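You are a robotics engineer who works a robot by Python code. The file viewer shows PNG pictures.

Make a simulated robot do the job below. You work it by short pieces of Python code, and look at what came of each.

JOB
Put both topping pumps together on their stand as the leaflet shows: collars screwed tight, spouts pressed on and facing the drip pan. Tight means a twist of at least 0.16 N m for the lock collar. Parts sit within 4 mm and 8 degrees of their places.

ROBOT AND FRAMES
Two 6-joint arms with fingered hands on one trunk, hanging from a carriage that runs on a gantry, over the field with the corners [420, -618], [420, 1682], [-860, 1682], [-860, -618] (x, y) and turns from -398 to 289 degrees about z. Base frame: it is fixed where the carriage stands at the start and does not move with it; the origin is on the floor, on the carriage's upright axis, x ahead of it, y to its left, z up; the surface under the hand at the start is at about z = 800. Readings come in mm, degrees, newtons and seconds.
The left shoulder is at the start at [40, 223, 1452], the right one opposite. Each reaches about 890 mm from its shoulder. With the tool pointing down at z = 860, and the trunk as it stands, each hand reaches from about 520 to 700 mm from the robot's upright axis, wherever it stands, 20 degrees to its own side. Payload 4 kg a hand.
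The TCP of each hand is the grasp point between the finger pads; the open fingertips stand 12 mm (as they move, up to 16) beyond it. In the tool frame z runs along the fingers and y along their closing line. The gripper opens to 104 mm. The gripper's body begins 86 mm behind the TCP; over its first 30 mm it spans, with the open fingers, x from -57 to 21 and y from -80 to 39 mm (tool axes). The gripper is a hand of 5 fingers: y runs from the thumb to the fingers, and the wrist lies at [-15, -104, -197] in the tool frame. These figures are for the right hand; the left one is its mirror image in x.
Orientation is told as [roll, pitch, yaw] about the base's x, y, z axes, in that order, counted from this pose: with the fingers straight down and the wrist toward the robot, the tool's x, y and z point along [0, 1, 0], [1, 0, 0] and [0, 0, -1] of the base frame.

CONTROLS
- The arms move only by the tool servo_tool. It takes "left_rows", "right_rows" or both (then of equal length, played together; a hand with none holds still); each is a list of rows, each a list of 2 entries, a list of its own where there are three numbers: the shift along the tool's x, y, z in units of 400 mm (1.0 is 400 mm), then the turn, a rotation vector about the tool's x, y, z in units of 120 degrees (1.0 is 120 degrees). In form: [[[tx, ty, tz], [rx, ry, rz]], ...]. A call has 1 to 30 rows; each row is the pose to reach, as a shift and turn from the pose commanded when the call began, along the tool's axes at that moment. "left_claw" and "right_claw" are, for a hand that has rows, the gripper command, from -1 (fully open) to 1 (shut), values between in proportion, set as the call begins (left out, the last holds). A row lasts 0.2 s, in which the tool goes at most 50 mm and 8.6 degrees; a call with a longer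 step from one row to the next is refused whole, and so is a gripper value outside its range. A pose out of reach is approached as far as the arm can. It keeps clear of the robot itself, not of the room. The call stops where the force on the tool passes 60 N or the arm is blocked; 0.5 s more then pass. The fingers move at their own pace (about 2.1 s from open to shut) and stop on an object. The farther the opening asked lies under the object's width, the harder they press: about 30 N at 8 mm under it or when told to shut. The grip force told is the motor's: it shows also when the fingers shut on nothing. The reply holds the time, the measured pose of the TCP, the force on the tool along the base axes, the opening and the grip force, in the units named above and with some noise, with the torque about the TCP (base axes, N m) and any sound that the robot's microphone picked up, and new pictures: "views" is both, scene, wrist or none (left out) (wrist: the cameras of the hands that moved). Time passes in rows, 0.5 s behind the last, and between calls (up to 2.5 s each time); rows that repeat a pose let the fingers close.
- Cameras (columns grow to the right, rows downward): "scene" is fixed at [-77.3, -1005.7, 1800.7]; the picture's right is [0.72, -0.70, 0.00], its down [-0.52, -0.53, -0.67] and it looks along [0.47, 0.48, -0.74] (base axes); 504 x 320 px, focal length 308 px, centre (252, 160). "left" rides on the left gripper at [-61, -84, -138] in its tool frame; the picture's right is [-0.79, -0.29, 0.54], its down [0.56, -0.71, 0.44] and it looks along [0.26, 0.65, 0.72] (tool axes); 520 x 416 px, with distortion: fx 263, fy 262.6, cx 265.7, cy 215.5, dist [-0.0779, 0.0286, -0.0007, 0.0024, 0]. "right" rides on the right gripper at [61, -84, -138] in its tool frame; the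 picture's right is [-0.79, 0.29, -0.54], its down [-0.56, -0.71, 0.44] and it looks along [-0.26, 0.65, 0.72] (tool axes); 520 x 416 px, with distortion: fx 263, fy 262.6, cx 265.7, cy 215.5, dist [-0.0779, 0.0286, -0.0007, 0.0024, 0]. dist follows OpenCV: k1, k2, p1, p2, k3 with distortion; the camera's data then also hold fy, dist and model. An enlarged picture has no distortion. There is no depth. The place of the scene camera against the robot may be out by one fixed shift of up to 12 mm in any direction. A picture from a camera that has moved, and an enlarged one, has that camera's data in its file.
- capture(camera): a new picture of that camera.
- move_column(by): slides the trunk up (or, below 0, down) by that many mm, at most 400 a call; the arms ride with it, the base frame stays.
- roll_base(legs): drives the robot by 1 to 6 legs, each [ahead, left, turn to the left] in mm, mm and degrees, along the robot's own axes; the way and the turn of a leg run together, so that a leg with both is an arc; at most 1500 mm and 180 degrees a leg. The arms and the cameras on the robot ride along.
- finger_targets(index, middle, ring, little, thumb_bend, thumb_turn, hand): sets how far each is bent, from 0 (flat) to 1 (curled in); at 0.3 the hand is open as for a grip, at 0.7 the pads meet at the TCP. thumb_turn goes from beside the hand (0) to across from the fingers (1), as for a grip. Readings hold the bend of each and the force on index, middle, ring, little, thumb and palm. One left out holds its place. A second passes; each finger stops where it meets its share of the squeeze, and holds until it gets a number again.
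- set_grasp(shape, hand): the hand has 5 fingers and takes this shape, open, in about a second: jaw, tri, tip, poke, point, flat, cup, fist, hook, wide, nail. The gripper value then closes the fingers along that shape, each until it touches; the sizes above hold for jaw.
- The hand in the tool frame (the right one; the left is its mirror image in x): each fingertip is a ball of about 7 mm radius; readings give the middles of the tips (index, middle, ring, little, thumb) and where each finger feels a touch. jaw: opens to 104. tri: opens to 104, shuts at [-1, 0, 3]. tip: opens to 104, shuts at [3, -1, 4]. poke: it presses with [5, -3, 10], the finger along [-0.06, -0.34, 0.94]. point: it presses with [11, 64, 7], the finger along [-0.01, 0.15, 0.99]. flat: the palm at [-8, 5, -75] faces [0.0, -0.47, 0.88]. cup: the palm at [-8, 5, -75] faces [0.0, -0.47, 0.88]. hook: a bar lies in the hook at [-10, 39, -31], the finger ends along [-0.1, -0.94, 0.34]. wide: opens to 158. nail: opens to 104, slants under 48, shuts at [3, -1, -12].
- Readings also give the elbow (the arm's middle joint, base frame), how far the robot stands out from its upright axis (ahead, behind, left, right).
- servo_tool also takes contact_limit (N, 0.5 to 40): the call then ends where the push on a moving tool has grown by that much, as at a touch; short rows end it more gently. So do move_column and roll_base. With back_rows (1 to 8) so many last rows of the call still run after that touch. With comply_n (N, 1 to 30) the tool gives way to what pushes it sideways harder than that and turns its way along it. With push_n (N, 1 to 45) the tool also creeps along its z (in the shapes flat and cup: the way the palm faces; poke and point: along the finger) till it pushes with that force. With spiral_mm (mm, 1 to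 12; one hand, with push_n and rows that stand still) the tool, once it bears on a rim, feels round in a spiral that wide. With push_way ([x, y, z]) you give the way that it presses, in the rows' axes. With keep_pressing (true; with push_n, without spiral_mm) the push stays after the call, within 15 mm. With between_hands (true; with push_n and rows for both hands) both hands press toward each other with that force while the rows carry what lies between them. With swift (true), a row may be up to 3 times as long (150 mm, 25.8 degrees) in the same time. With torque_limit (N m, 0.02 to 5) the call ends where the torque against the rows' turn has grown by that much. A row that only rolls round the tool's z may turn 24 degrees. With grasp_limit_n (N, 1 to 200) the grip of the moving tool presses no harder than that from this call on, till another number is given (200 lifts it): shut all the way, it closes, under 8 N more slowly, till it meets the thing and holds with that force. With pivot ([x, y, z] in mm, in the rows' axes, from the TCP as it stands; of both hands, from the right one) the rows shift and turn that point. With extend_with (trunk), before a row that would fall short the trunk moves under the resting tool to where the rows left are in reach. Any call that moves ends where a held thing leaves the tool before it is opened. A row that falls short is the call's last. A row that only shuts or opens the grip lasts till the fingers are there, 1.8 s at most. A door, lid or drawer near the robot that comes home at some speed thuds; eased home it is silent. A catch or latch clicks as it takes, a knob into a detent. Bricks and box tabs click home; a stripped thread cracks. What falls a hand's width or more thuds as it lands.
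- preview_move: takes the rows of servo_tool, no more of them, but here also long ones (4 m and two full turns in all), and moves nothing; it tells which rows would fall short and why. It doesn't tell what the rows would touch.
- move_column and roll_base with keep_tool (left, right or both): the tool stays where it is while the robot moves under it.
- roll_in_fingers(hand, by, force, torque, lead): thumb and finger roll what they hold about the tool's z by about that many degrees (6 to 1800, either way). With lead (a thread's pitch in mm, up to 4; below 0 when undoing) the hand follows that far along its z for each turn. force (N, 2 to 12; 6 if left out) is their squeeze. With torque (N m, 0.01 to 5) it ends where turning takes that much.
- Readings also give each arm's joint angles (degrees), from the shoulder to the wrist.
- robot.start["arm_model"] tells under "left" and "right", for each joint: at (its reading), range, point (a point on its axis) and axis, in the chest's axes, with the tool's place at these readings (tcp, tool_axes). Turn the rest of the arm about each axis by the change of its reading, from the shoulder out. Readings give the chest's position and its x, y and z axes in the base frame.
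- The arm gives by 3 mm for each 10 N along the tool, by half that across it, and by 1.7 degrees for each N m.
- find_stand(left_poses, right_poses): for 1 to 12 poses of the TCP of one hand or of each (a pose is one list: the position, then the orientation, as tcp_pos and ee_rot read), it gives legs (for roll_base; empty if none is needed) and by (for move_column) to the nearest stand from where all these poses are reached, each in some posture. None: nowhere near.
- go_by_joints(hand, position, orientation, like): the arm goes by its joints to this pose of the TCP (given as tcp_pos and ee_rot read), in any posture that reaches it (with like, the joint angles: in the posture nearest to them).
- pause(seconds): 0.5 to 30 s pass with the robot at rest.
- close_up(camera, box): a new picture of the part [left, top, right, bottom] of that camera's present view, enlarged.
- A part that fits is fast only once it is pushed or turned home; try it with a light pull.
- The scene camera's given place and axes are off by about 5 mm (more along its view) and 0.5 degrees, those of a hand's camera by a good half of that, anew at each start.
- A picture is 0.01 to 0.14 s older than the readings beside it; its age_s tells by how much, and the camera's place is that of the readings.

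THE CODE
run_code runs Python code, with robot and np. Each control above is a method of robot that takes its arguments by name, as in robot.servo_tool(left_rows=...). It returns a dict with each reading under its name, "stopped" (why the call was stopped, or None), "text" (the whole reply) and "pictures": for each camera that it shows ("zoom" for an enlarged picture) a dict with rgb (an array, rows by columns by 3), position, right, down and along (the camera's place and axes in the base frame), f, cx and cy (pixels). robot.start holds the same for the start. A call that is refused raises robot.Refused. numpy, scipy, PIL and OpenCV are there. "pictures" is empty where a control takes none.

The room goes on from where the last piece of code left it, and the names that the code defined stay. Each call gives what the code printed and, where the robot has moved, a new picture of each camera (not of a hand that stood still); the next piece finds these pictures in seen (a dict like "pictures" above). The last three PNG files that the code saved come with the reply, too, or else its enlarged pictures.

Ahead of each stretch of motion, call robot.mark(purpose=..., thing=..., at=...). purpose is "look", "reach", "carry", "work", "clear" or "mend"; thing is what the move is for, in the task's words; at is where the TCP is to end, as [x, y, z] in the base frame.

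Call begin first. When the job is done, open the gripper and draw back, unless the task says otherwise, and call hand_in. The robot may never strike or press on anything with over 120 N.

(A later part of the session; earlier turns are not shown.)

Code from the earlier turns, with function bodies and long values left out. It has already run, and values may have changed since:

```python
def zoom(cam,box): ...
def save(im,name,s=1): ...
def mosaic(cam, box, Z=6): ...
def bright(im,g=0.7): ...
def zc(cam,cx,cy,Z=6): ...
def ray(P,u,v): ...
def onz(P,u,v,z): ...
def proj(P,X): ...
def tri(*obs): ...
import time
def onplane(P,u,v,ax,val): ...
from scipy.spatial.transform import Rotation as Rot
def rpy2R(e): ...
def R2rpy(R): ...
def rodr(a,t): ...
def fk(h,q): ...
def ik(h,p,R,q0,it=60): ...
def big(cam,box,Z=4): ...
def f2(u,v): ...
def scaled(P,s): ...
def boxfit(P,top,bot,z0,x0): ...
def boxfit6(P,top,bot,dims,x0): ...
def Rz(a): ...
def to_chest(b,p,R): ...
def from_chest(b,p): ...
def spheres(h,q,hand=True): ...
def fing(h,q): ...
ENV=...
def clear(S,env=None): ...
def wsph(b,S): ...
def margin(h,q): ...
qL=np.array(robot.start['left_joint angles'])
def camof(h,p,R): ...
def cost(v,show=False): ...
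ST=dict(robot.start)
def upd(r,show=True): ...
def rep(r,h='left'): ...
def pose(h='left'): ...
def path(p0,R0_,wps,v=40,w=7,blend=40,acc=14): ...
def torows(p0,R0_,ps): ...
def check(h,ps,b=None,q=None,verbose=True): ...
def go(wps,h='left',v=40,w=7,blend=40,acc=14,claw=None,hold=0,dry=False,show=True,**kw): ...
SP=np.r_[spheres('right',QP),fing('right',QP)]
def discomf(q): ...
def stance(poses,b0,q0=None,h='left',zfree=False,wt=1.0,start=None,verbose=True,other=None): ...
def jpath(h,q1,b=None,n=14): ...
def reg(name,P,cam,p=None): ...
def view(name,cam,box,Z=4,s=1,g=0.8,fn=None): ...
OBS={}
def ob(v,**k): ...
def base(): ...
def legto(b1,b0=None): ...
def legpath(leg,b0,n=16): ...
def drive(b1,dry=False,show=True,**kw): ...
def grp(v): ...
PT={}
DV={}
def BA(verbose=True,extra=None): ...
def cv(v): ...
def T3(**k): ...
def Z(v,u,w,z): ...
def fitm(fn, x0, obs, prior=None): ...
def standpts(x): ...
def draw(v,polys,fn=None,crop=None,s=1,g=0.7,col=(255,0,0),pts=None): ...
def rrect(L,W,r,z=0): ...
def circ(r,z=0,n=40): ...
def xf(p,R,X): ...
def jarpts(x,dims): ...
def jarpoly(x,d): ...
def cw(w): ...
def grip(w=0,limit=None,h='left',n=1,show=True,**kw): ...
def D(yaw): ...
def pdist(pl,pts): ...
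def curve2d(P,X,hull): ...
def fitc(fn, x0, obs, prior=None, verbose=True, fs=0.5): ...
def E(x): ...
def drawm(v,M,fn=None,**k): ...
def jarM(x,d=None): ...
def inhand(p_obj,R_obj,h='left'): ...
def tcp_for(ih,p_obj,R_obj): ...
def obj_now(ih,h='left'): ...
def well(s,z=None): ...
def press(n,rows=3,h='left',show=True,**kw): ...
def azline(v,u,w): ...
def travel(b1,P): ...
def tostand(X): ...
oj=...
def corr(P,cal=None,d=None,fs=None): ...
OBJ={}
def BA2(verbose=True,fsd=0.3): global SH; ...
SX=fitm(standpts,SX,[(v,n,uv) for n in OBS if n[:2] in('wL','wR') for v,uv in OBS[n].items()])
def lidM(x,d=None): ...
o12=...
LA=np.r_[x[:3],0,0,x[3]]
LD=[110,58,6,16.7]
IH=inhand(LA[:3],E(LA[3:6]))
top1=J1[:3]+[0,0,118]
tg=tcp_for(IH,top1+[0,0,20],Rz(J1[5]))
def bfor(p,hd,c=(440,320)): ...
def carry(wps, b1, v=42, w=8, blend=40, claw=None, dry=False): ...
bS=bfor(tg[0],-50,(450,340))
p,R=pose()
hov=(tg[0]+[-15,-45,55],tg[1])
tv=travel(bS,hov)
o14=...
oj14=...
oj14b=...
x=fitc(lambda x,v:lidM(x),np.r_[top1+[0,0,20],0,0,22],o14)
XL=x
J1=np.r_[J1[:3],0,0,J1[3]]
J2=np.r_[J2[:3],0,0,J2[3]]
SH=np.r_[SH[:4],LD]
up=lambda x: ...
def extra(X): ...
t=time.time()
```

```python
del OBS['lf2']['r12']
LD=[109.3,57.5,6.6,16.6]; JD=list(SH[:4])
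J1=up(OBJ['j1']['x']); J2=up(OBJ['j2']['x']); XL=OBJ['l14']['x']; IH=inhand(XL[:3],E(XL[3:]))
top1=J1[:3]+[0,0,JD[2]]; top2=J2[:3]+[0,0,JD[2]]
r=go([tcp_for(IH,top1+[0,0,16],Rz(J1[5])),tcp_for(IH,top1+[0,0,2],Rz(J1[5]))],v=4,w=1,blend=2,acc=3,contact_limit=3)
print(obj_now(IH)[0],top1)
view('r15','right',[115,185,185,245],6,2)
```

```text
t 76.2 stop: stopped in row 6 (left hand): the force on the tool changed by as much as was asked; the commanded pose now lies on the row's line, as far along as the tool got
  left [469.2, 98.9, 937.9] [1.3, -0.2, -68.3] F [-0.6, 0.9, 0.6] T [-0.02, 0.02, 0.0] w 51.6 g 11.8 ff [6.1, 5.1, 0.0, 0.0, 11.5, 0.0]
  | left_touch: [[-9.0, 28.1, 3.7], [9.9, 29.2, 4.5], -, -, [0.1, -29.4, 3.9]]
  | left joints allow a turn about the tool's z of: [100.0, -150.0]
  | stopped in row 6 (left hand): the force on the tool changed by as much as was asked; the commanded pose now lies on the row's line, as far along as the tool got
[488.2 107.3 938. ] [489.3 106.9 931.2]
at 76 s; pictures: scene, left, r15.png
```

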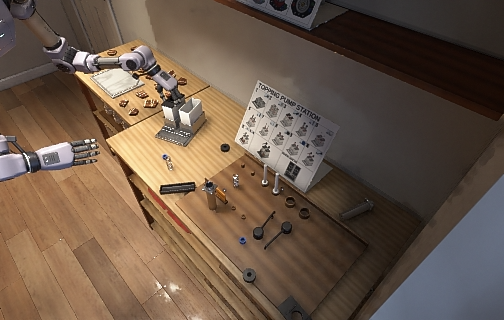

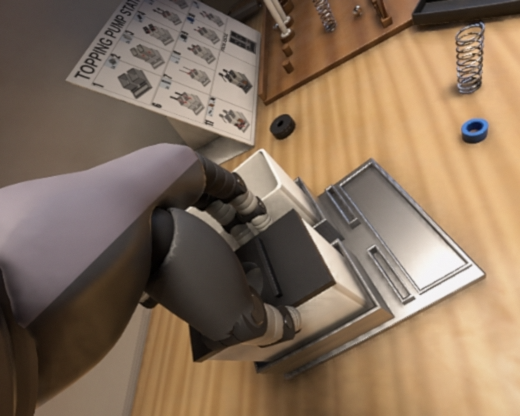

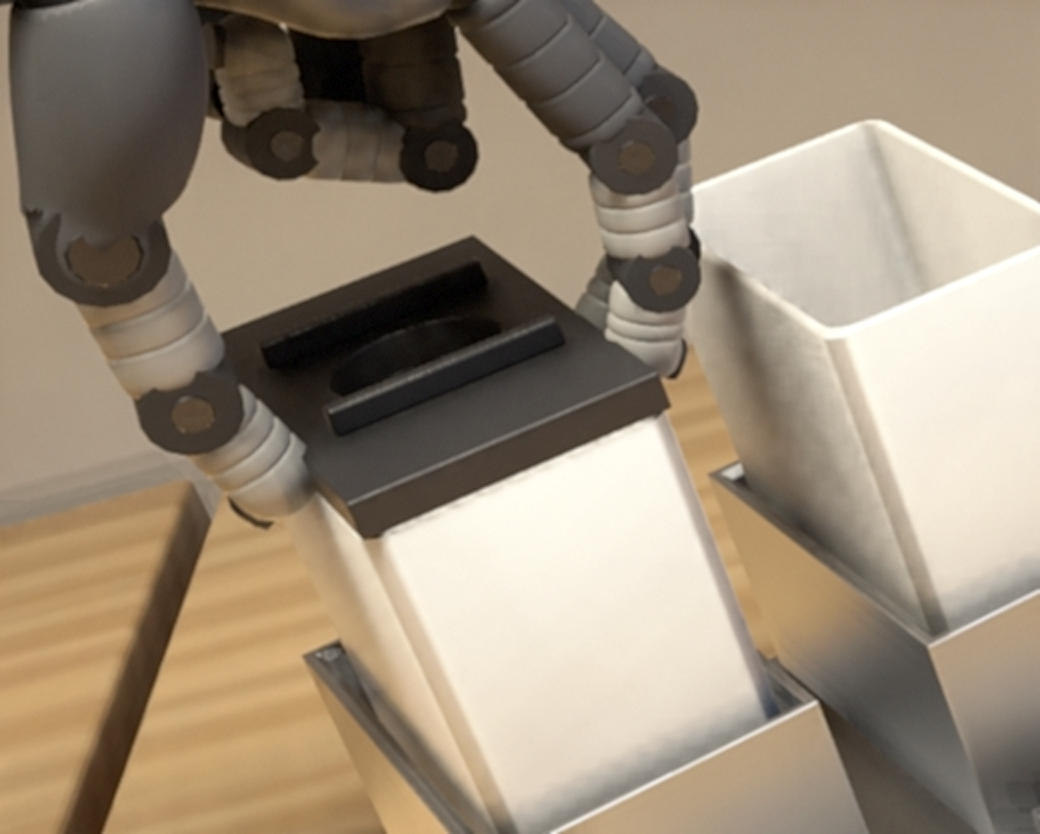

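```python
oB=[('l12b','Ppm',(132,352)),('l12b','Pbpm',(141,379)),('l12b','Ppp',(383,246)),('l12b','Pbpp',(391,277)),('l12b','Pmm',(195,76)),
('r3','Ppm',(1003,617)),('r3','Pmm',(1225,540)),('r3','Pmp',(1267,608)),('r3','Ppp',(1026,698)),('S1','Ppm',(905,1131)),('S1','Ppp',(826,1200))]
LB=fitc(lambda x,v:lidM(x),[215,-890,826,0,0,85],oB)
print(lidM(LB)['Ppp'],lidM(LB)['Ppm'],lidM(LB)['Pmp'],lidM(LB)['Pmm'])
Rg=D(LB[5]-90); pg=LB[:3]+Rz(LB[5])@[15,0,0]; pg[2]=827
ENV.pop('barA'); ENV['barA']=([263,-432,800],[312,-390,942])
pre=(pg+[0,20,170],Rg)
b1=stance([pre,(pg,Rg)],base(),start=[-250,-600,-60,1453],q0=qL)
for hd in (-55,-60,-65):
    b1=bfor(pg,hd,(480,330)); print(b1,clear(wsph(b1,SP))); check('left',[pre,(pg,Rg)],b=b1,q=qL)
```

```text
fit [215.81, -888.99, 826.46, -0.38, 0.07, 84.93] sd [0.12, 0.16, 0.14, 0.27, 0.14, 0.11] 
 res [-0.2, 0.6, 0.3, -0.1, 0.0, 0.3, 0.1, -0.3, 0.1, 0.1, 0.4, -0.5, 0.1, -0.8, -0.2, 0.1, -0.2, -0.3, 0.1, -1.0, -2.4, 2.7]
[[ 192.  -832.   826.2]] [[ 249.3 -837.1  826.6]] [[ 182.3 -940.9  826.3]] [[ 239.6 -946.   826.7]]
   q [ 17.9   6.7   0.   81.6 -30.9 -97.4  83.9] e 0.0 (85.0, 'side', 17) chest [ 489.8  426.4 -454. ] [ 0.   0.  90.6]
   q [ 27.    4.9   0.   34.9 -36.3 -65.8 104.9] e 0.0 (41.0, 'sill', 17) chest [ 509.7  428.4 -624. ] [ 0.   0.  90.6]
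base [-158.3 -324.2  -95.7 1451. ] other (323.0, 'sill', 20) cost 83
[-328.5 -670.1  -55.  1453. ] (-42.0, 'side', 18)
check left n 2 ikerr 0.1 margin 21 dq 54 clear (41.0, 'sill', 17) q [  5.8  -1.6   0.   66.1 -37.6 -52.3  68.1]
[-308.7 -623.4  -60.  1453. ] (-5.0, 'side', 23)
check left n 2 ikerr 0.1 margin 20 dq 57 clear (41.0, 'sill', 17) q [  6.9  -2.2   0.   64.5 -39.8 -54.9  73.5]
[-284.8 -578.5  -65.  1453. ] (38.0, 'side', 23)
check left n 2 ikerr 0.1 margin 19 dq 60 clear (41.0, 'sill', 17) q [  8.2  -2.7   0.   62.7 -41.5 -57.6  78.7]
at 76 s; pictures: none, as the robot has not moved
```

```python
b1=bfor(pg,-75,(490,385)); print(b1,clear(wsph(b1,SP))); check('left',[pre,(pg,Rg)],b=b1,q=qL)
p,R=pose()
robot.mark(purpose='clear',thing='first lid',at=[float(p[0]),float(p[1]),1000])
grip(68,n=2,show=False)
robot.mark(purpose='reach',thing='second lid',at=[float(a) for a in pg])
# turn part of the way before the drive, the rest on the way down
pre=(pg+[15,70,170],D(-45))
tv=travel(b1,pre); print(tv[0],R2rpy(tv[1]))
carry([(p+[0,0,55],R),tv],b1,blend=25)
go([(pg+[0,0,50],Rg)],v=36,w=7.5,claw=cw(80))
view('l16','left',[200,190,440,400],4,g=0.7)
view('r16','right',[60,200,200,340],6,g=0.7)
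drawm('l16',lidM(LB),'a.png'); None
```

```text
[-281.6 -500.4  -75.  1453. ] (120.0, 'side', 23)
check left n 2 ikerr 0.2 margin 25 dq 66 clear (41.0, 'sill', 17) q [ 13.4   2.2   0.   55.6 -37.7 -60.6  86.2]
[510.8 164.6 997. ] [  0.    0.  -20.3]
leg [ 558.6 -514.2  -24.7] {'left': (49.0, 'jars', 19), 'right': (119.0, 'side', 23)} ymin -500 tcp max x 510 end [ 231.2 -804.  1000.3]
t 84.5 stop: None
  left [240.0, -796.0, 999.1] [0.0, -0.3, -44.9] F [-0.2, -0.2, 0.1] T [-0.03, 0.0, -0.02] w 68.4 g 0.0 ff [0.0, 0.0, 0.0, 0.0, 0.0, 0.1]
t 86.7 stop: None
  left [217.3, -875.4, 877.5] [-0.1, -0.1, -5.4] F [-1.2, -0.1, 0.2] T [0.0, 0.01, -0.01] w 80.6 g 0.1 ff [0.0, 0.1, 0.0, 0.1, 0.0, 0.0]
  | left joints allow a turn about the tool's z of: [160.0, -70.0]
at 87 s; pictures: scene, right, left, l16.png, r16.png, a.png
```

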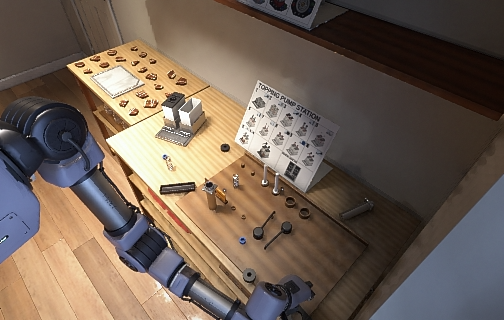

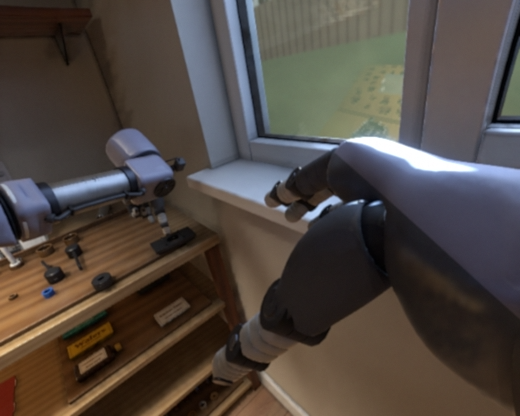

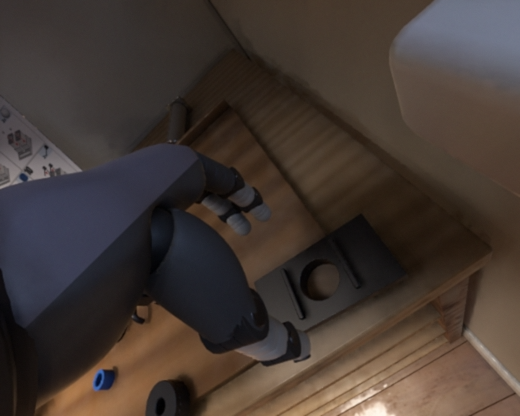

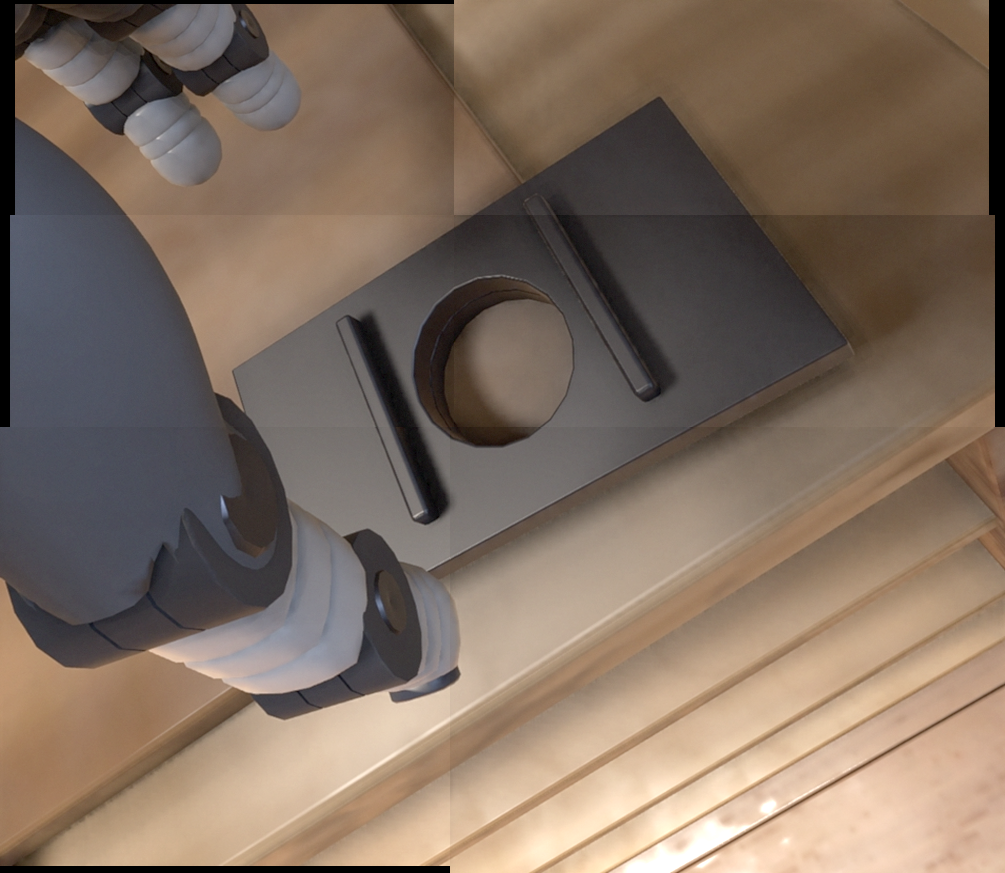

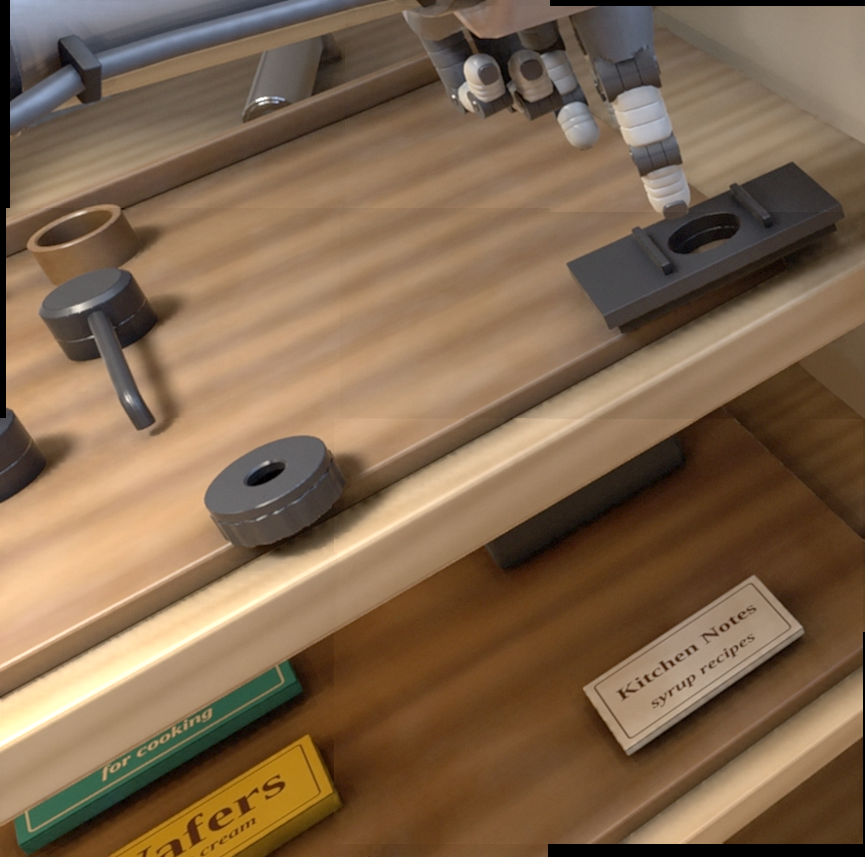

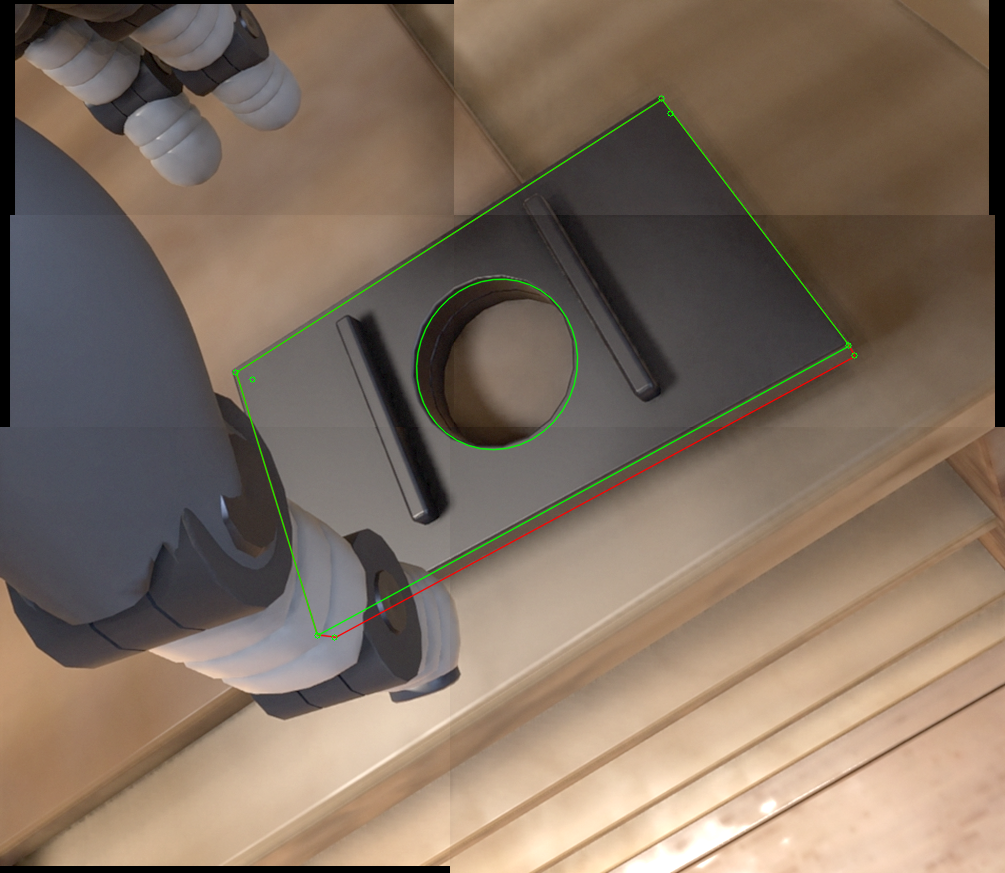

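```python
view('l16b','left',[370,0,520,210],3,g=0.7)
view('r16b','right',[130,120,290,240],6,g=0.8)
print(cv('l16b')['position'])
```

```text
[ 127.5 -928.  1016. ]
at 87 s; pictures: l16b.png, r16b.png
```

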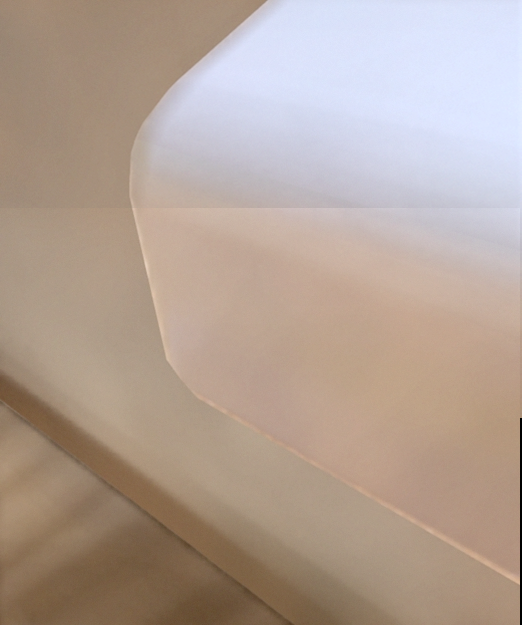

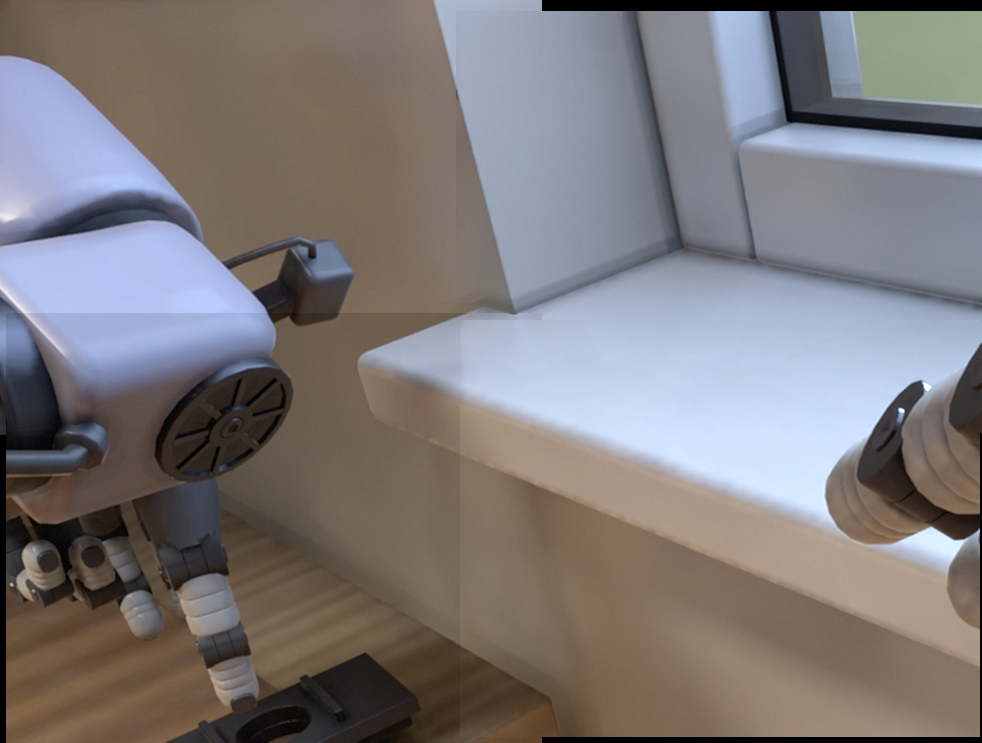

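```python
print(T3(l16b=(131,170),r16b=(358,360)),T3(l16b=(172,368),r16b=(374,417)))
print(T3(r8=(992,785),r16b=(358,360)),T3(r4=(943,315),r16b=(358,360)) )
q=np.array(ST['left_joint angles']); S=wsph(base(),spheres('left',q)); print(S[9:])
print(proj(cv('r16b'),S[9:,:3]))
```

```text
(array([ 175.4, -959.4,  979. ]), [1.4, 1.4]) (array([ 179.3, -960.8,  953.8]), [0.7, 0.7])
(array([ 170.9, -957.2,  979.8]), [2.0, 2.0]) (array([ 156.4, -952.6,  985.8]), [0.4, 0.4])
[[   7.3 -658.4 1074.7   55. ]
 [  26.2 -724.8 1062.7   56. ]
 [  45.1 -791.1 1050.7   57. ]
 [  63.9 -857.4 1038.6   58. ]
 [ 113.9 -850.  1075.6   58. ]
 [ 146.9 -853.1 1031.6   48. ]
 [ 153.2 -853.7 1028.3   42. ]
 [ 193.2 -854.5  988.3   45. ]
 [ 127.1 -927.6 1016.5   25. ]
 [ 238.  -858.7  963.3   42. ]]
[[-826.4  594.8]
 [-394.7  490.4]
 [ -80.8  414.4]
 [ 157.7  356.8]
 [  27.3  221.9]
 [  58.5  339.5]
 [  57.9  345.3]
 [  66.7  430.6]
 [ 305.8  316.8]
 [  64.   462.4]]
at 87 s; pictures: none, as the robot has not moved
```

```python
ENV['sill']=([-2000,-1100,950],[182,-955,982])
o16=[('l16','Ppm',(232,371)),('l16','Pmm',(660,97)),('l16','Pmp',(847,343)),('l16','top',[(440,565),(640,455)]),('l16','hole',[(495,275),(415,365),(574,355),(495,447)]),('r16','Ppm',(567,264)),('r16','Pmm',(793,162)),('r16','Pmp',(843,205)),('r16','Ppp',(605,314))]
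LB=up(fitc(lambda x,v:lidM(up(x)),np.r_[LB[:3],LB[5]],o16+oB[:5]))
pg=LB[:3]+Rz(LB[5])@[27,0,0]; pg[2]=827; Rg=D(LB[5]-90)
go([(pg+[0,0,35],Rg),(pg+[0,0,12],Rg)],v=20,blend=10,show=False)
r=go([(pg,Rg)],v=5,acc=5,contact_limit=3)
r=grip(0,12,n=6)
view('l17','left',[200,170,420,380],4,g=0.7)
drawm('l17',lidM(LB),'a.png'); None
```

```text
fit [216.06, -889.44, 826.78, 85.0] sd [0.09, 0.17, 0.16, 0.1] 
 res [1.0, -0.2, 0.5, -0.1, 0.5, -0.3, -0.1, -0.2, 0.3, 0.4, -0.7, 0.2, -0.7, 1.2, -1.1, 1.1, -1.8, 0.6, -1.0, 2.3, -0.4, 0.2, 0.1, -0.5, -0.4, -0.6, -0.3, -1.3, -0.3, -0.0]
t 89.0 stop: None
  left [222.4, -861.7, 828.5] [0.0, -0.1, -5.0] F [-0.7, -0.6, 0.5] T [0.0, -0.01, 0.01] w 80.6 g 0.1 ff [0.0, 0.1, 0.1, 0.1, 0.1, 0.0]
  | left joints allow a turn about the tool's z of: [140.0, -50.0]
t 91.5 stop: None
  left [222.2, -861.8, 828.6] [-0.1, -0.1, -5.0] F [0.0, 0.7, -0.1] T [0.0, -0.01, -0.03] w 51.7 g 11.8 ff [6.0, 5.7, 0.0, 0.0, 11.6, 0.1]
  | left_touch: [[-7.9, 26.8, 4.5], [10.0, 27.3, 3.1], -, -, [-0.2, -31.7, 2.7]]
  | left joints allow a turn about the tool's z of: [140.0, -50.0]
at 92 s; pictures: scene, left, l17.png, a.png
```

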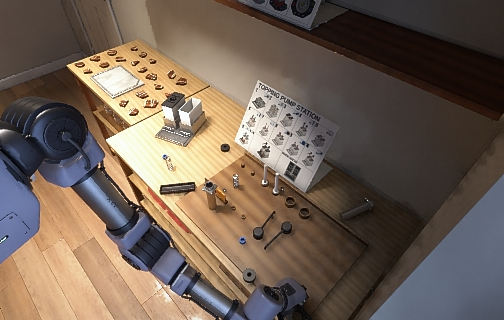

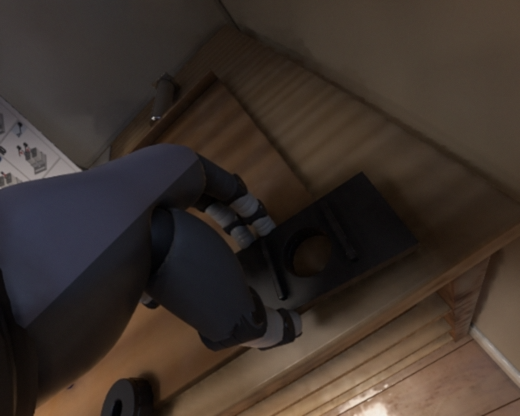

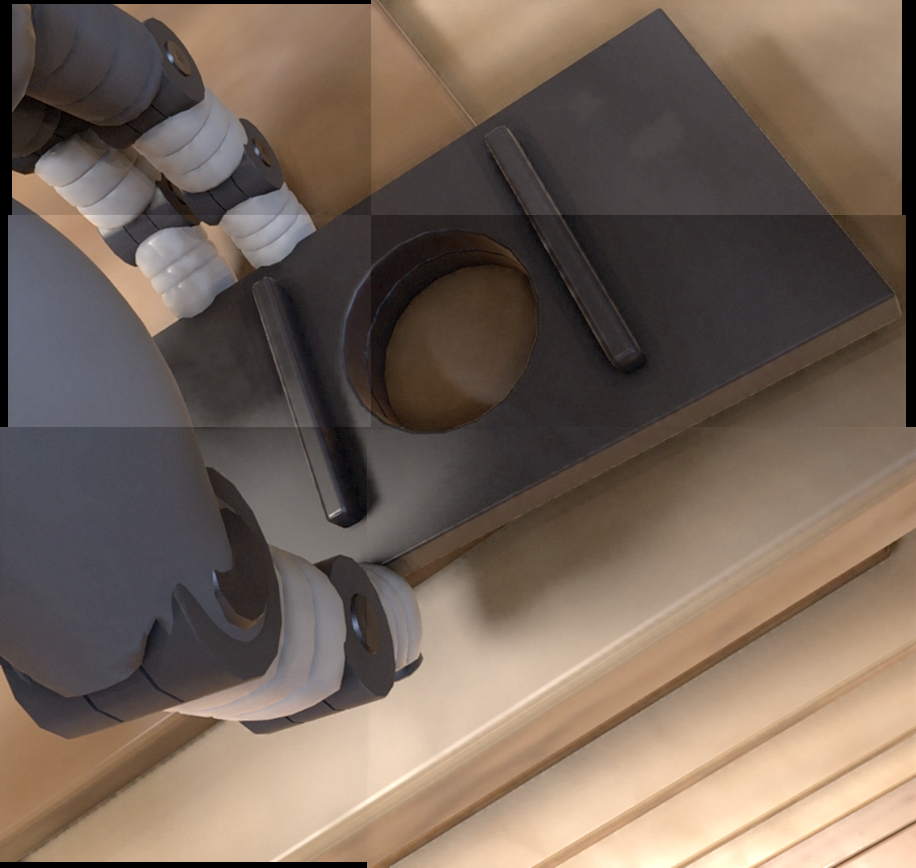

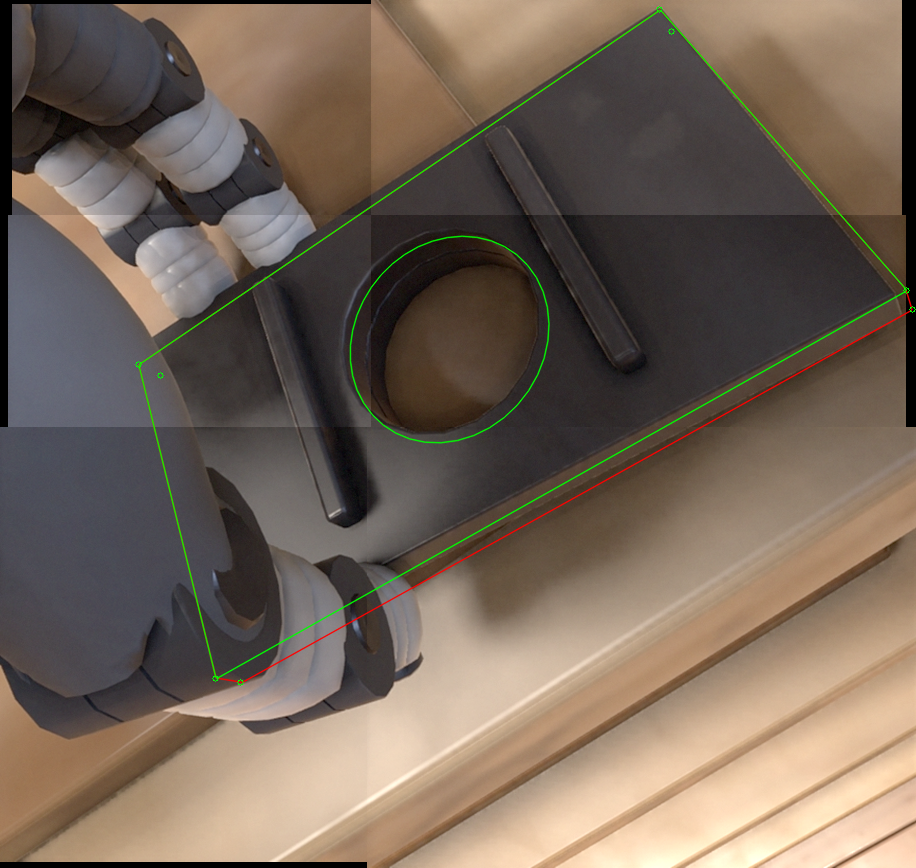

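```python
o17=[('l17','Pmm',(660,8)),('l17','Pmp',(895,294)),('l17','top',[(160,333),(400,175),(400,556),(640,429)]),('l17','hole',[(450,230),(344,340),(538,315),(430,433)])]
x=fitc(lambda x,v:lidM(x),LB,o17,prior=lambda x:np.r_[(x[2]-826.8)/0.5,x[3:5]/1.5]); IH=inhand(x[:3],E(x[3:])); print(IH[0])
_go=go; GL=[]
def go(wps,h='left',**k):
    p0=pose(h)[0]; r=_go(wps,h=h,**k)
    if not k.get('dry'):
        e=pose(h)[0]-np.array(wps[-1][0]); GL.append((p0,np.array(wps[-1][0],float),e,'contact_limit' in k,bool(r['stopped']))); print('   err',e,'ang %.2f'%np.degrees(Rot.from_matrix(pose(h)[1]@wps[-1][1].T).magnitude()))
    return r
tg=tcp_for(IH,top2+[0,0,20],Rz(J2[5])); print(tg[0],R2rpy(tg[1]))
bS=bfor(tg[0],-70,(450,350)); print(bS); check('left',[tg],b=bS,q=qL)
robot.mark(purpose='carry',thing='second lid',at=[float(a) for a in tg[0]-[0,0,20]])
p,R=pose()
hov=(tg[0]+[-15,-45,50],D(-60))
tv=travel(bS,hov); print(tv[0],R2rpy(tv[1]))
carry([(p+[0,15,70],R),tv],bS)
go([tg],v=25)
view('l18','left',[200,150,470,400],4)
view('r18','right',[85,180,200,300],6,1.5)
view('s18','scene',[150,75,234,128],6,2.5,1.0)
```

```text
fit [217.93, -889.03, 826.81, -0.04, -0.05, 83.42] sd [0.14, 0.14, 0.15, 0.33, 0.36, 0.24] 
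 res [-0.0, -0.1, -0.1, 0.0, -0.0, 0.2, 0.0, 0.0, -0.0, -0.1, -0.2, -0.1, 0.0, -0.0, -0.0]
[-27.5  -1.9   1.8]
[549.5  32.3 953. ] [ -0.1  -0.1 -66.7]
[  66.7  335.4  -70.  1453. ]
check left n 1 ikerr 0.0 margin 37 dq 31 clear (61.0, 'jars', 18) q [ -6.6  15.3   0.  107.2  10.3 -63.2   8.6]
[ 164.5 -880.5 1003. ] [  0.    0.  -64.4]
   err [ 0.4 -3.1 -0.8] ang 0.40
leg [-689.   580.     4.4] {'left': (10.0, 'sill', 19), 'right': (90.0, 'sill', 20)} ymin -498 tcp max x 535 end [ 535.1  -15.5 1002.2]
Traceback (most recent call last):
  File "code63", line 15, in <module>
    carry([(p+[0,15,70],R),tv],bS)
    ~~~~~^^^^^^^^^^^^^^^^^^^^^^^^^
  File "code54", line 6, in carry
    if not dry: drive(b1,show=False); rep(ST)
                ~~~~~^^^^^^^^^^^^^^^
  File "code23", line 28, in drive
    if min(c[0] for c in cl.values())<15: raise Exception('unsafe drive')
                                          ^^^^^^^^^^^^^^^^^^^^^^^^^^^^^^^
Exception: unsafe drive
at 94 s; pictures: scene, left
```

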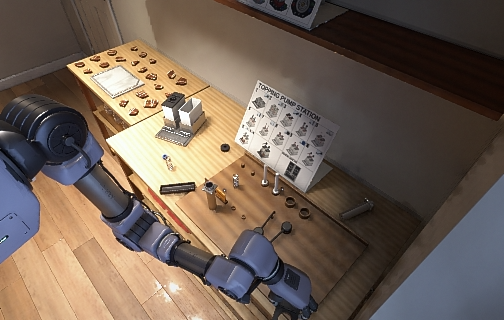

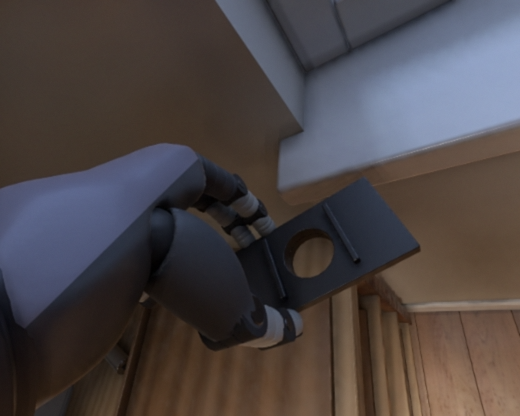

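```python
HELD=np.zeros((0,4))
def fing(h,q):
    x,R,pts,axs=fk(h,q); T=np.array(ST[h+'_fingertips']); o=[]
    for i,t in enumerate(T):
        o.append(np.r_[t,8])
        if t[2]>-30: o.append(np.r_[t+[0,10 if i<4 else -10,-22],11]); o.append(np.r_[t+[0,8 if i<4 else -10,-48],13])
    o=np.array(o)
    if h=='left': o=np.r_[o,HELD]
    o[:,:3]=xf(x,R,o[:,:3]); return o
ROOM=['back','side','shelf','leaf1','leaf2','leaf3','leaf4','sill','bracket']
def check(h,ps,b=None,q=None,verbose=True):
    b=base() if b is None else b; q=np.array(ST[h+'_joint angles'] if q is None else q,float); worst=(1e9,); mm=999; emax=0; dq=0; j2=99
    room={k:ENV[k] for k in ROOM}
    for p,R in ps:
        q2,e=ik(h,*to_chest(b,p,R),q); dq=max(dq,np.abs(q2-q).max()); q=q2; emax=max(emax,e); mm=min(mm,margin(h,q)); j2=min(j2,q[1])
        for c in (clear(wsph(b,spheres(h,q))),clear(wsph(b,fing(h,q)),room)):
            if c[0]<worst[0]: worst=c
    if verbose: print('check',h,'n',len(ps),'ikerr %.1f margin %.0f dq %.0f j2min %.0f'%(emax,mm,dq,j2),'clear',worst,'q',q)
    return emax,mm,worst,q
HELD=np.array([[IH[0][0]+a,IH[0][1]+b_,8,12] for a in (-48,0,48) for b_ in (-22,22)])
drive(bS,dry=True)
r=upd(robot.roll_base(legs=[legto(bS)]))
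go([tg],v=25)
view('l18','left',[200,150,470,400],4)
view('r18','right',[85,180,200,300],6,1.5)
view('s18','scene',[150,75,234,128],6,2.5,1.0)
```

```text
leg [-689.   580.     4.4] {'left': (12.0, 'sill', 31), 'right': (92.0, 'sill', 29)} ymin -498 tcp max x 535 end [ 535.1  -15.5 1002.2]
t 99.3 stop: None
  left [528.3, 1.5, 1001.9] [0.1, 0.3, -59.1] F [0.1, 0.0, -1.1] T [-0.01, -0.01, -0.01] w 51.1 g 12.1 ff [6.0, 5.2, 0.0, 0.0, 11.3, 0.0]
  | left_touch: [[-8.2, 27.0, 4.4], [9.6, 27.1, 4.3], -, -, [0.4, -30.7, 2.5]]
t 100.4 stop: None
  left [550.2, 31.7, 953.0] [-0.1, 0.1, -66.6] F [-0.2, 0.3, -0.7] T [-0.03, 0.0, 0.03] w 51.0 g 11.6 ff [5.9, 5.1, 0.1, 0.1, 11.1, 0.0]
  | left_touch: [[-8.9, 26.7, 4.0], [9.8, 27.4, 4.0], -, -, [-0.4, -30.7, 2.9]]
  | left joints allow a turn about the tool's z of: [120.0, -130.0]
   err [ 0.7 -0.6  0. ] ang 0.22
at 100 s; pictures: scene, right, left, l18.png, r18.png, s18.png
```

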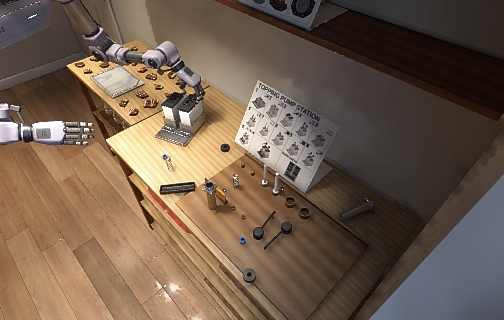

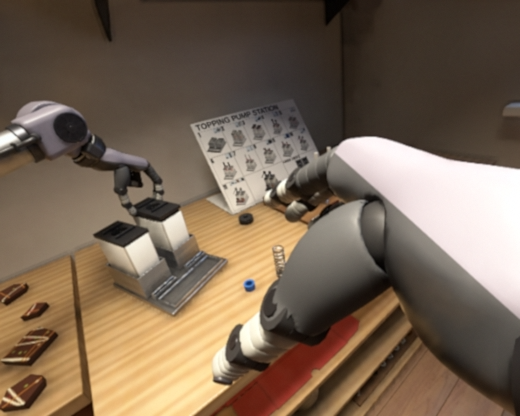

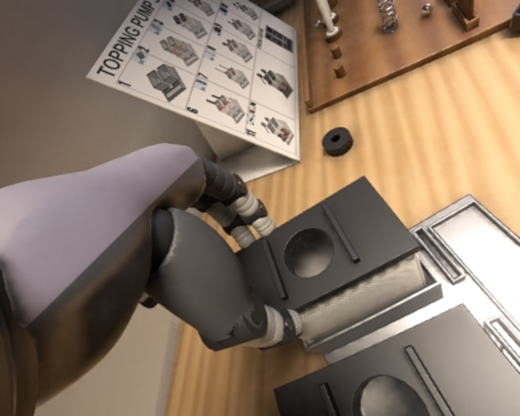

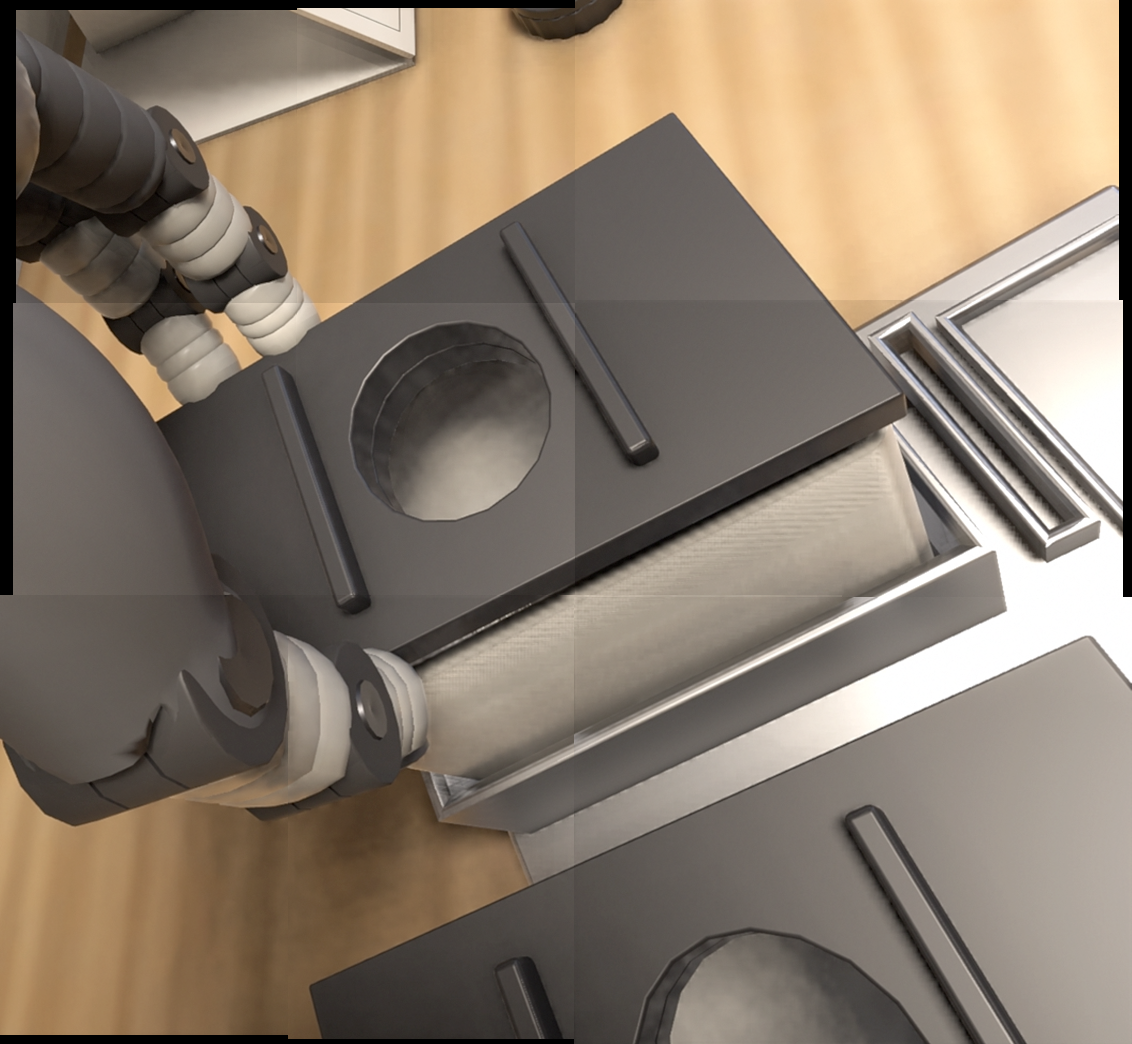

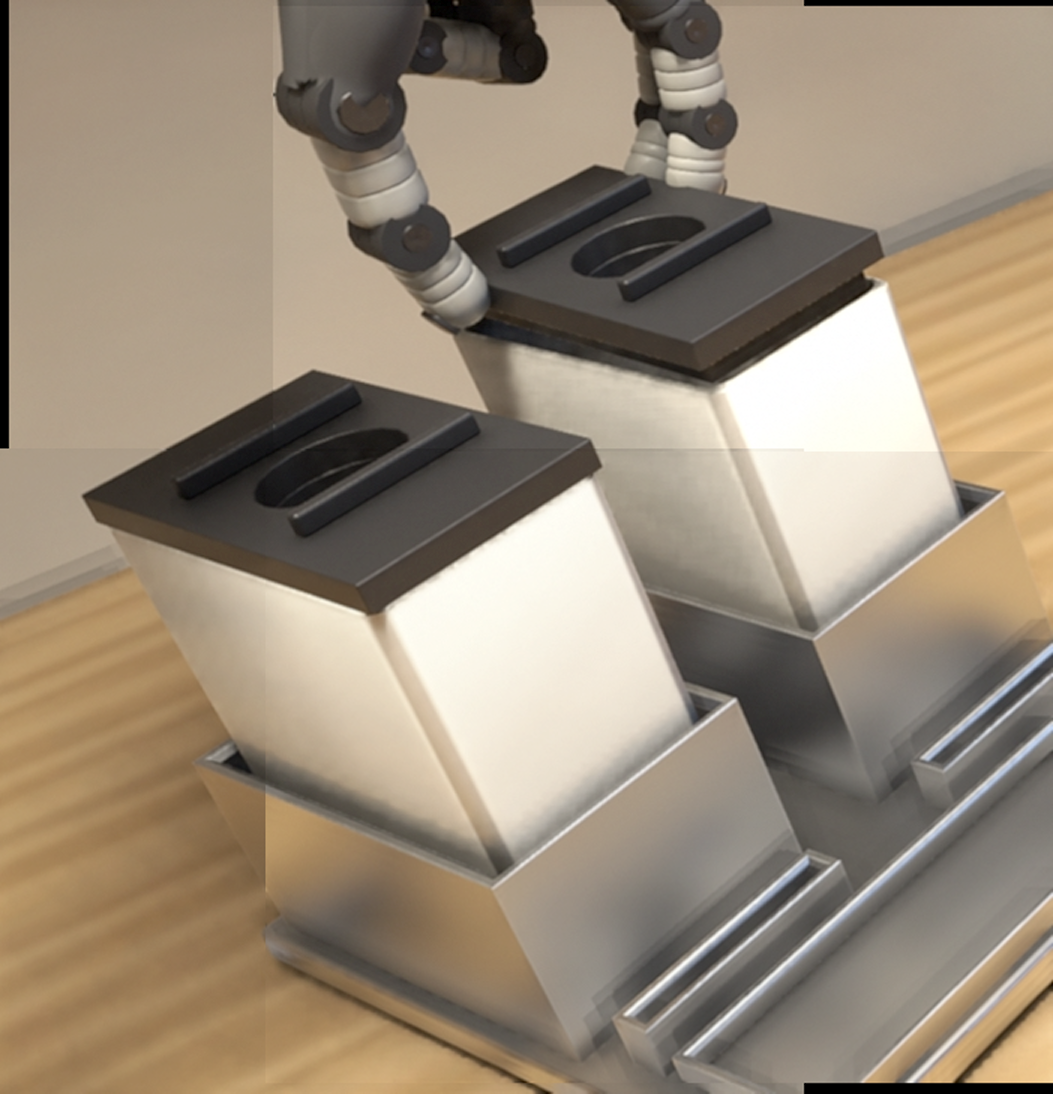

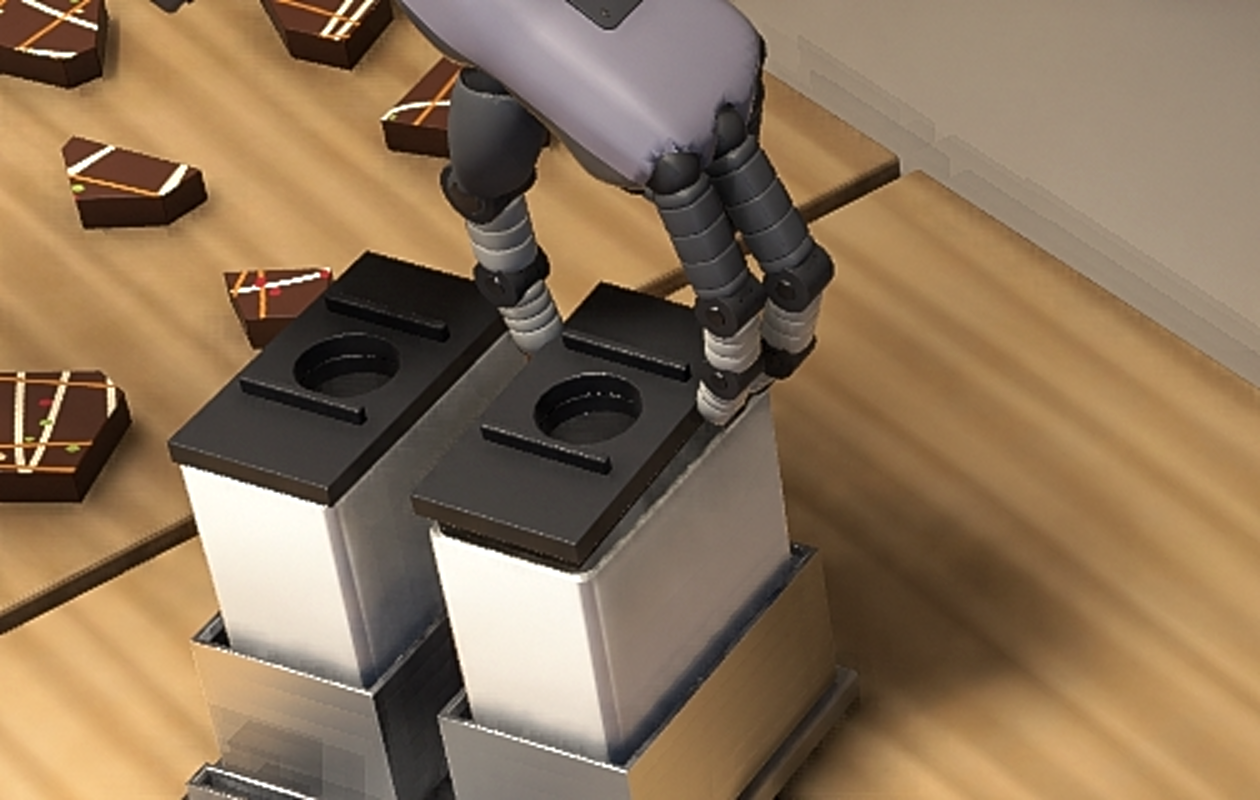

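```python
ob('l18',wRfl=(995,552),wRbl=(441,821),pFR=(1115,185))
ob('r18',wLbl=(193,764),wLfl=(494,887),wLfr=(735,698),wRfl=(814,640),wRfr=(1003,491))
o18=[('l18','Pmm',(673,112)),('l18','Pmp',(904,395)),('l18','Pbmp',(907,415)),('l18','top',[(165,418),(400,275),(400,646),(650,521)]),('l18','hole',[(462,321),(350,432),(551,405),(440,521)]),
('r18','Ppm',(595,165)),('r18','Pmm',(876,230)),('r18','Pbmm',(885,256)),('r18','Pmp',(693,343)),('r18','Pbmp',(704,371)),
('s18','Pmp',(410,497)),('s18','Pmm',(578,545)),('s18','Ppp',(603,282)),('s18','Pbmm',(581,566))]
oL1=[('l18','Pmm',(1090,635)),('l18','Ppm',(310,985)),('l18','hole',[(750,927),(655,990),(900,1005)]),('r18','Ppm',(313,369)),('r18','Ppp',(82,495)),('r18','Pmp',(358,585)),('r18','Pmm',(591,437)),('r18','Pbmp',(369,614)),('r18','Pbmm',(602,467)),('s18','Pmp',(168,441)),('s18','Pmm',(331,485)),('s18','Ppp',(368,251))]
oj18=[('r18','top',[(887,285),(800,338),(722,393),(600,367)]),('r18','H',[(925,420),(955,505),(470,370)]),('s18','top',[(430,532),(510,562),(580,583)]),('s18','H',[(452,630),(470,710),(782,480)]),('l18','H',[(908,490),(930,550),(440,773)])]
XL=fitc(lambda x,v:lidM(x),np.r_[top2+[0,0,20],0,0,22],o18)
L1=up(fitc(lambda x,v:lidM(up(x)),np.r_[top1+[0,0,7],22],oL1))
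x=fitc(lambda x,v:jarM(up(x)),np.r_[J2[:3],J2[5]],oj18+oj14b); print(J2)
print([(n,np.round(proj(cv(v),standpts(SX)[n])-OBS[n][v],1).tolist()) for v in ['l18','r18'] for n in standpts(SX) if v in OBS[n]])
```

```text
fit [523.24, 24.4, 949.48, -0.23, -3.53, 21.9] sd [0.11, 0.11, 0.18, 0.35, 0.21, 0.12] 
 res [0.0, -0.6, 0.1, -0.6, 0.0, -0.8, -0.6, -0.3, 0.1, 0.3, -0.3, 0.3, -0.2, 0.3, -0.5, 1.0, -0.0, 1.4, -0.5, 0.7, -0.3, 1.7, -0.8, 0.8, 0.9, -0.3, -0.1, -0.2, 0.0, 0.0, 0.3, -1.4]
fit [489.88, 106.69, 940.35, 22.39] sd [0.15, 0.11, 0.18, 0.1] 
 res [0.2, -1.2, -0.3, -0.5, -0.4, -0.6, -0.6, -0.5, 0.8, -0.5, 0.8, -0.2, 0.6, -0.2, 0.8, 0.4, -0.0, -0.2, -0.5, 0.4, -0.5, -0.6, 0.3, 0.0, -0.7]
fit [523.85, 23.37, 813.66, 21.38] sd [0.15, 0.15, 0.16, 0.21] 
 res [0.7, -2.2, -0.6, -1.8, 1.9, 1.9, 0.2, 0.8, 0.4, 0.7, -0.4, -0.2, -0.2, 2.2, 2.1, -1.1, 0.7, -0.3, 0.7, 1.2, 0.7, 0.9, 0.8, -0.3, -0.1, 0.1, -0.8, -0.0, 0.5, 0.0, 0.6, 1.1, 0.9, -0.7, -0.4, 0.3, 0.6]
[523.5  23.1 813.6   0.    0.   21.7]
[('wRfl', [3.6, -6.8]), ('wRbl', [1.0, -4.4]), ('wLfl', [0.6, 5.9]), ('wLfr', [2.1, 5.6]), ('wLbl', [1.9, 3.5]), ('wRfl', [0.2, 3.5]), ('wRfr', [1.1, 4.2])]
at 100 s; pictures: none, as the robot has not moved
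```

```python
IH=inhand(XL[:3],E(XL[3:]))
r=go([tcp_for(IH,top2+[0,0,16],Rz(J2[5])),tcp_for(IH,top2+[0,0,2],Rz(J2[5]))],v=4,w=1.5,blend=2,acc=3,contact_limit=3)
print(obj_now(IH)[0],top2)
view('r19','right',[115,180,200,250],6,2)
```

```text
t 102.3 stop: stopped in row 7 (left hand): the force on the tool changed by as much as was asked; the commanded pose now lies on the row's line, as far along as the tool got
  left [549.2, 30.7, 941.8] [-3.7, 0.1, -66.9] F [-0.3, 0.6, 1.0] T [-0.05, 0.0, -0.03] w 50.9 g 11.4 ff [6.0, 5.1, 0.0, 0.1, 11.2, 0.0]
  | left_touch: [[-7.4, 26.4, 3.8], [9.5, 26.2, 4.2], -, -, [-0.1, -31.2, 2.3]]
  | left joints allow a turn about the tool's z of: [120.0, -130.0]
  | stopped in row 7 (left hand): the force on the tool changed by as much as was asked; the commanded pose now lies on the row's line, as far along as the tool got
   err [-1.4  0.3  6.8] ang 0.33
[522.1  23.5 940. ] [523.5  23.1 931.2]
at 102 s; pictures: scene, left, r19.png
```

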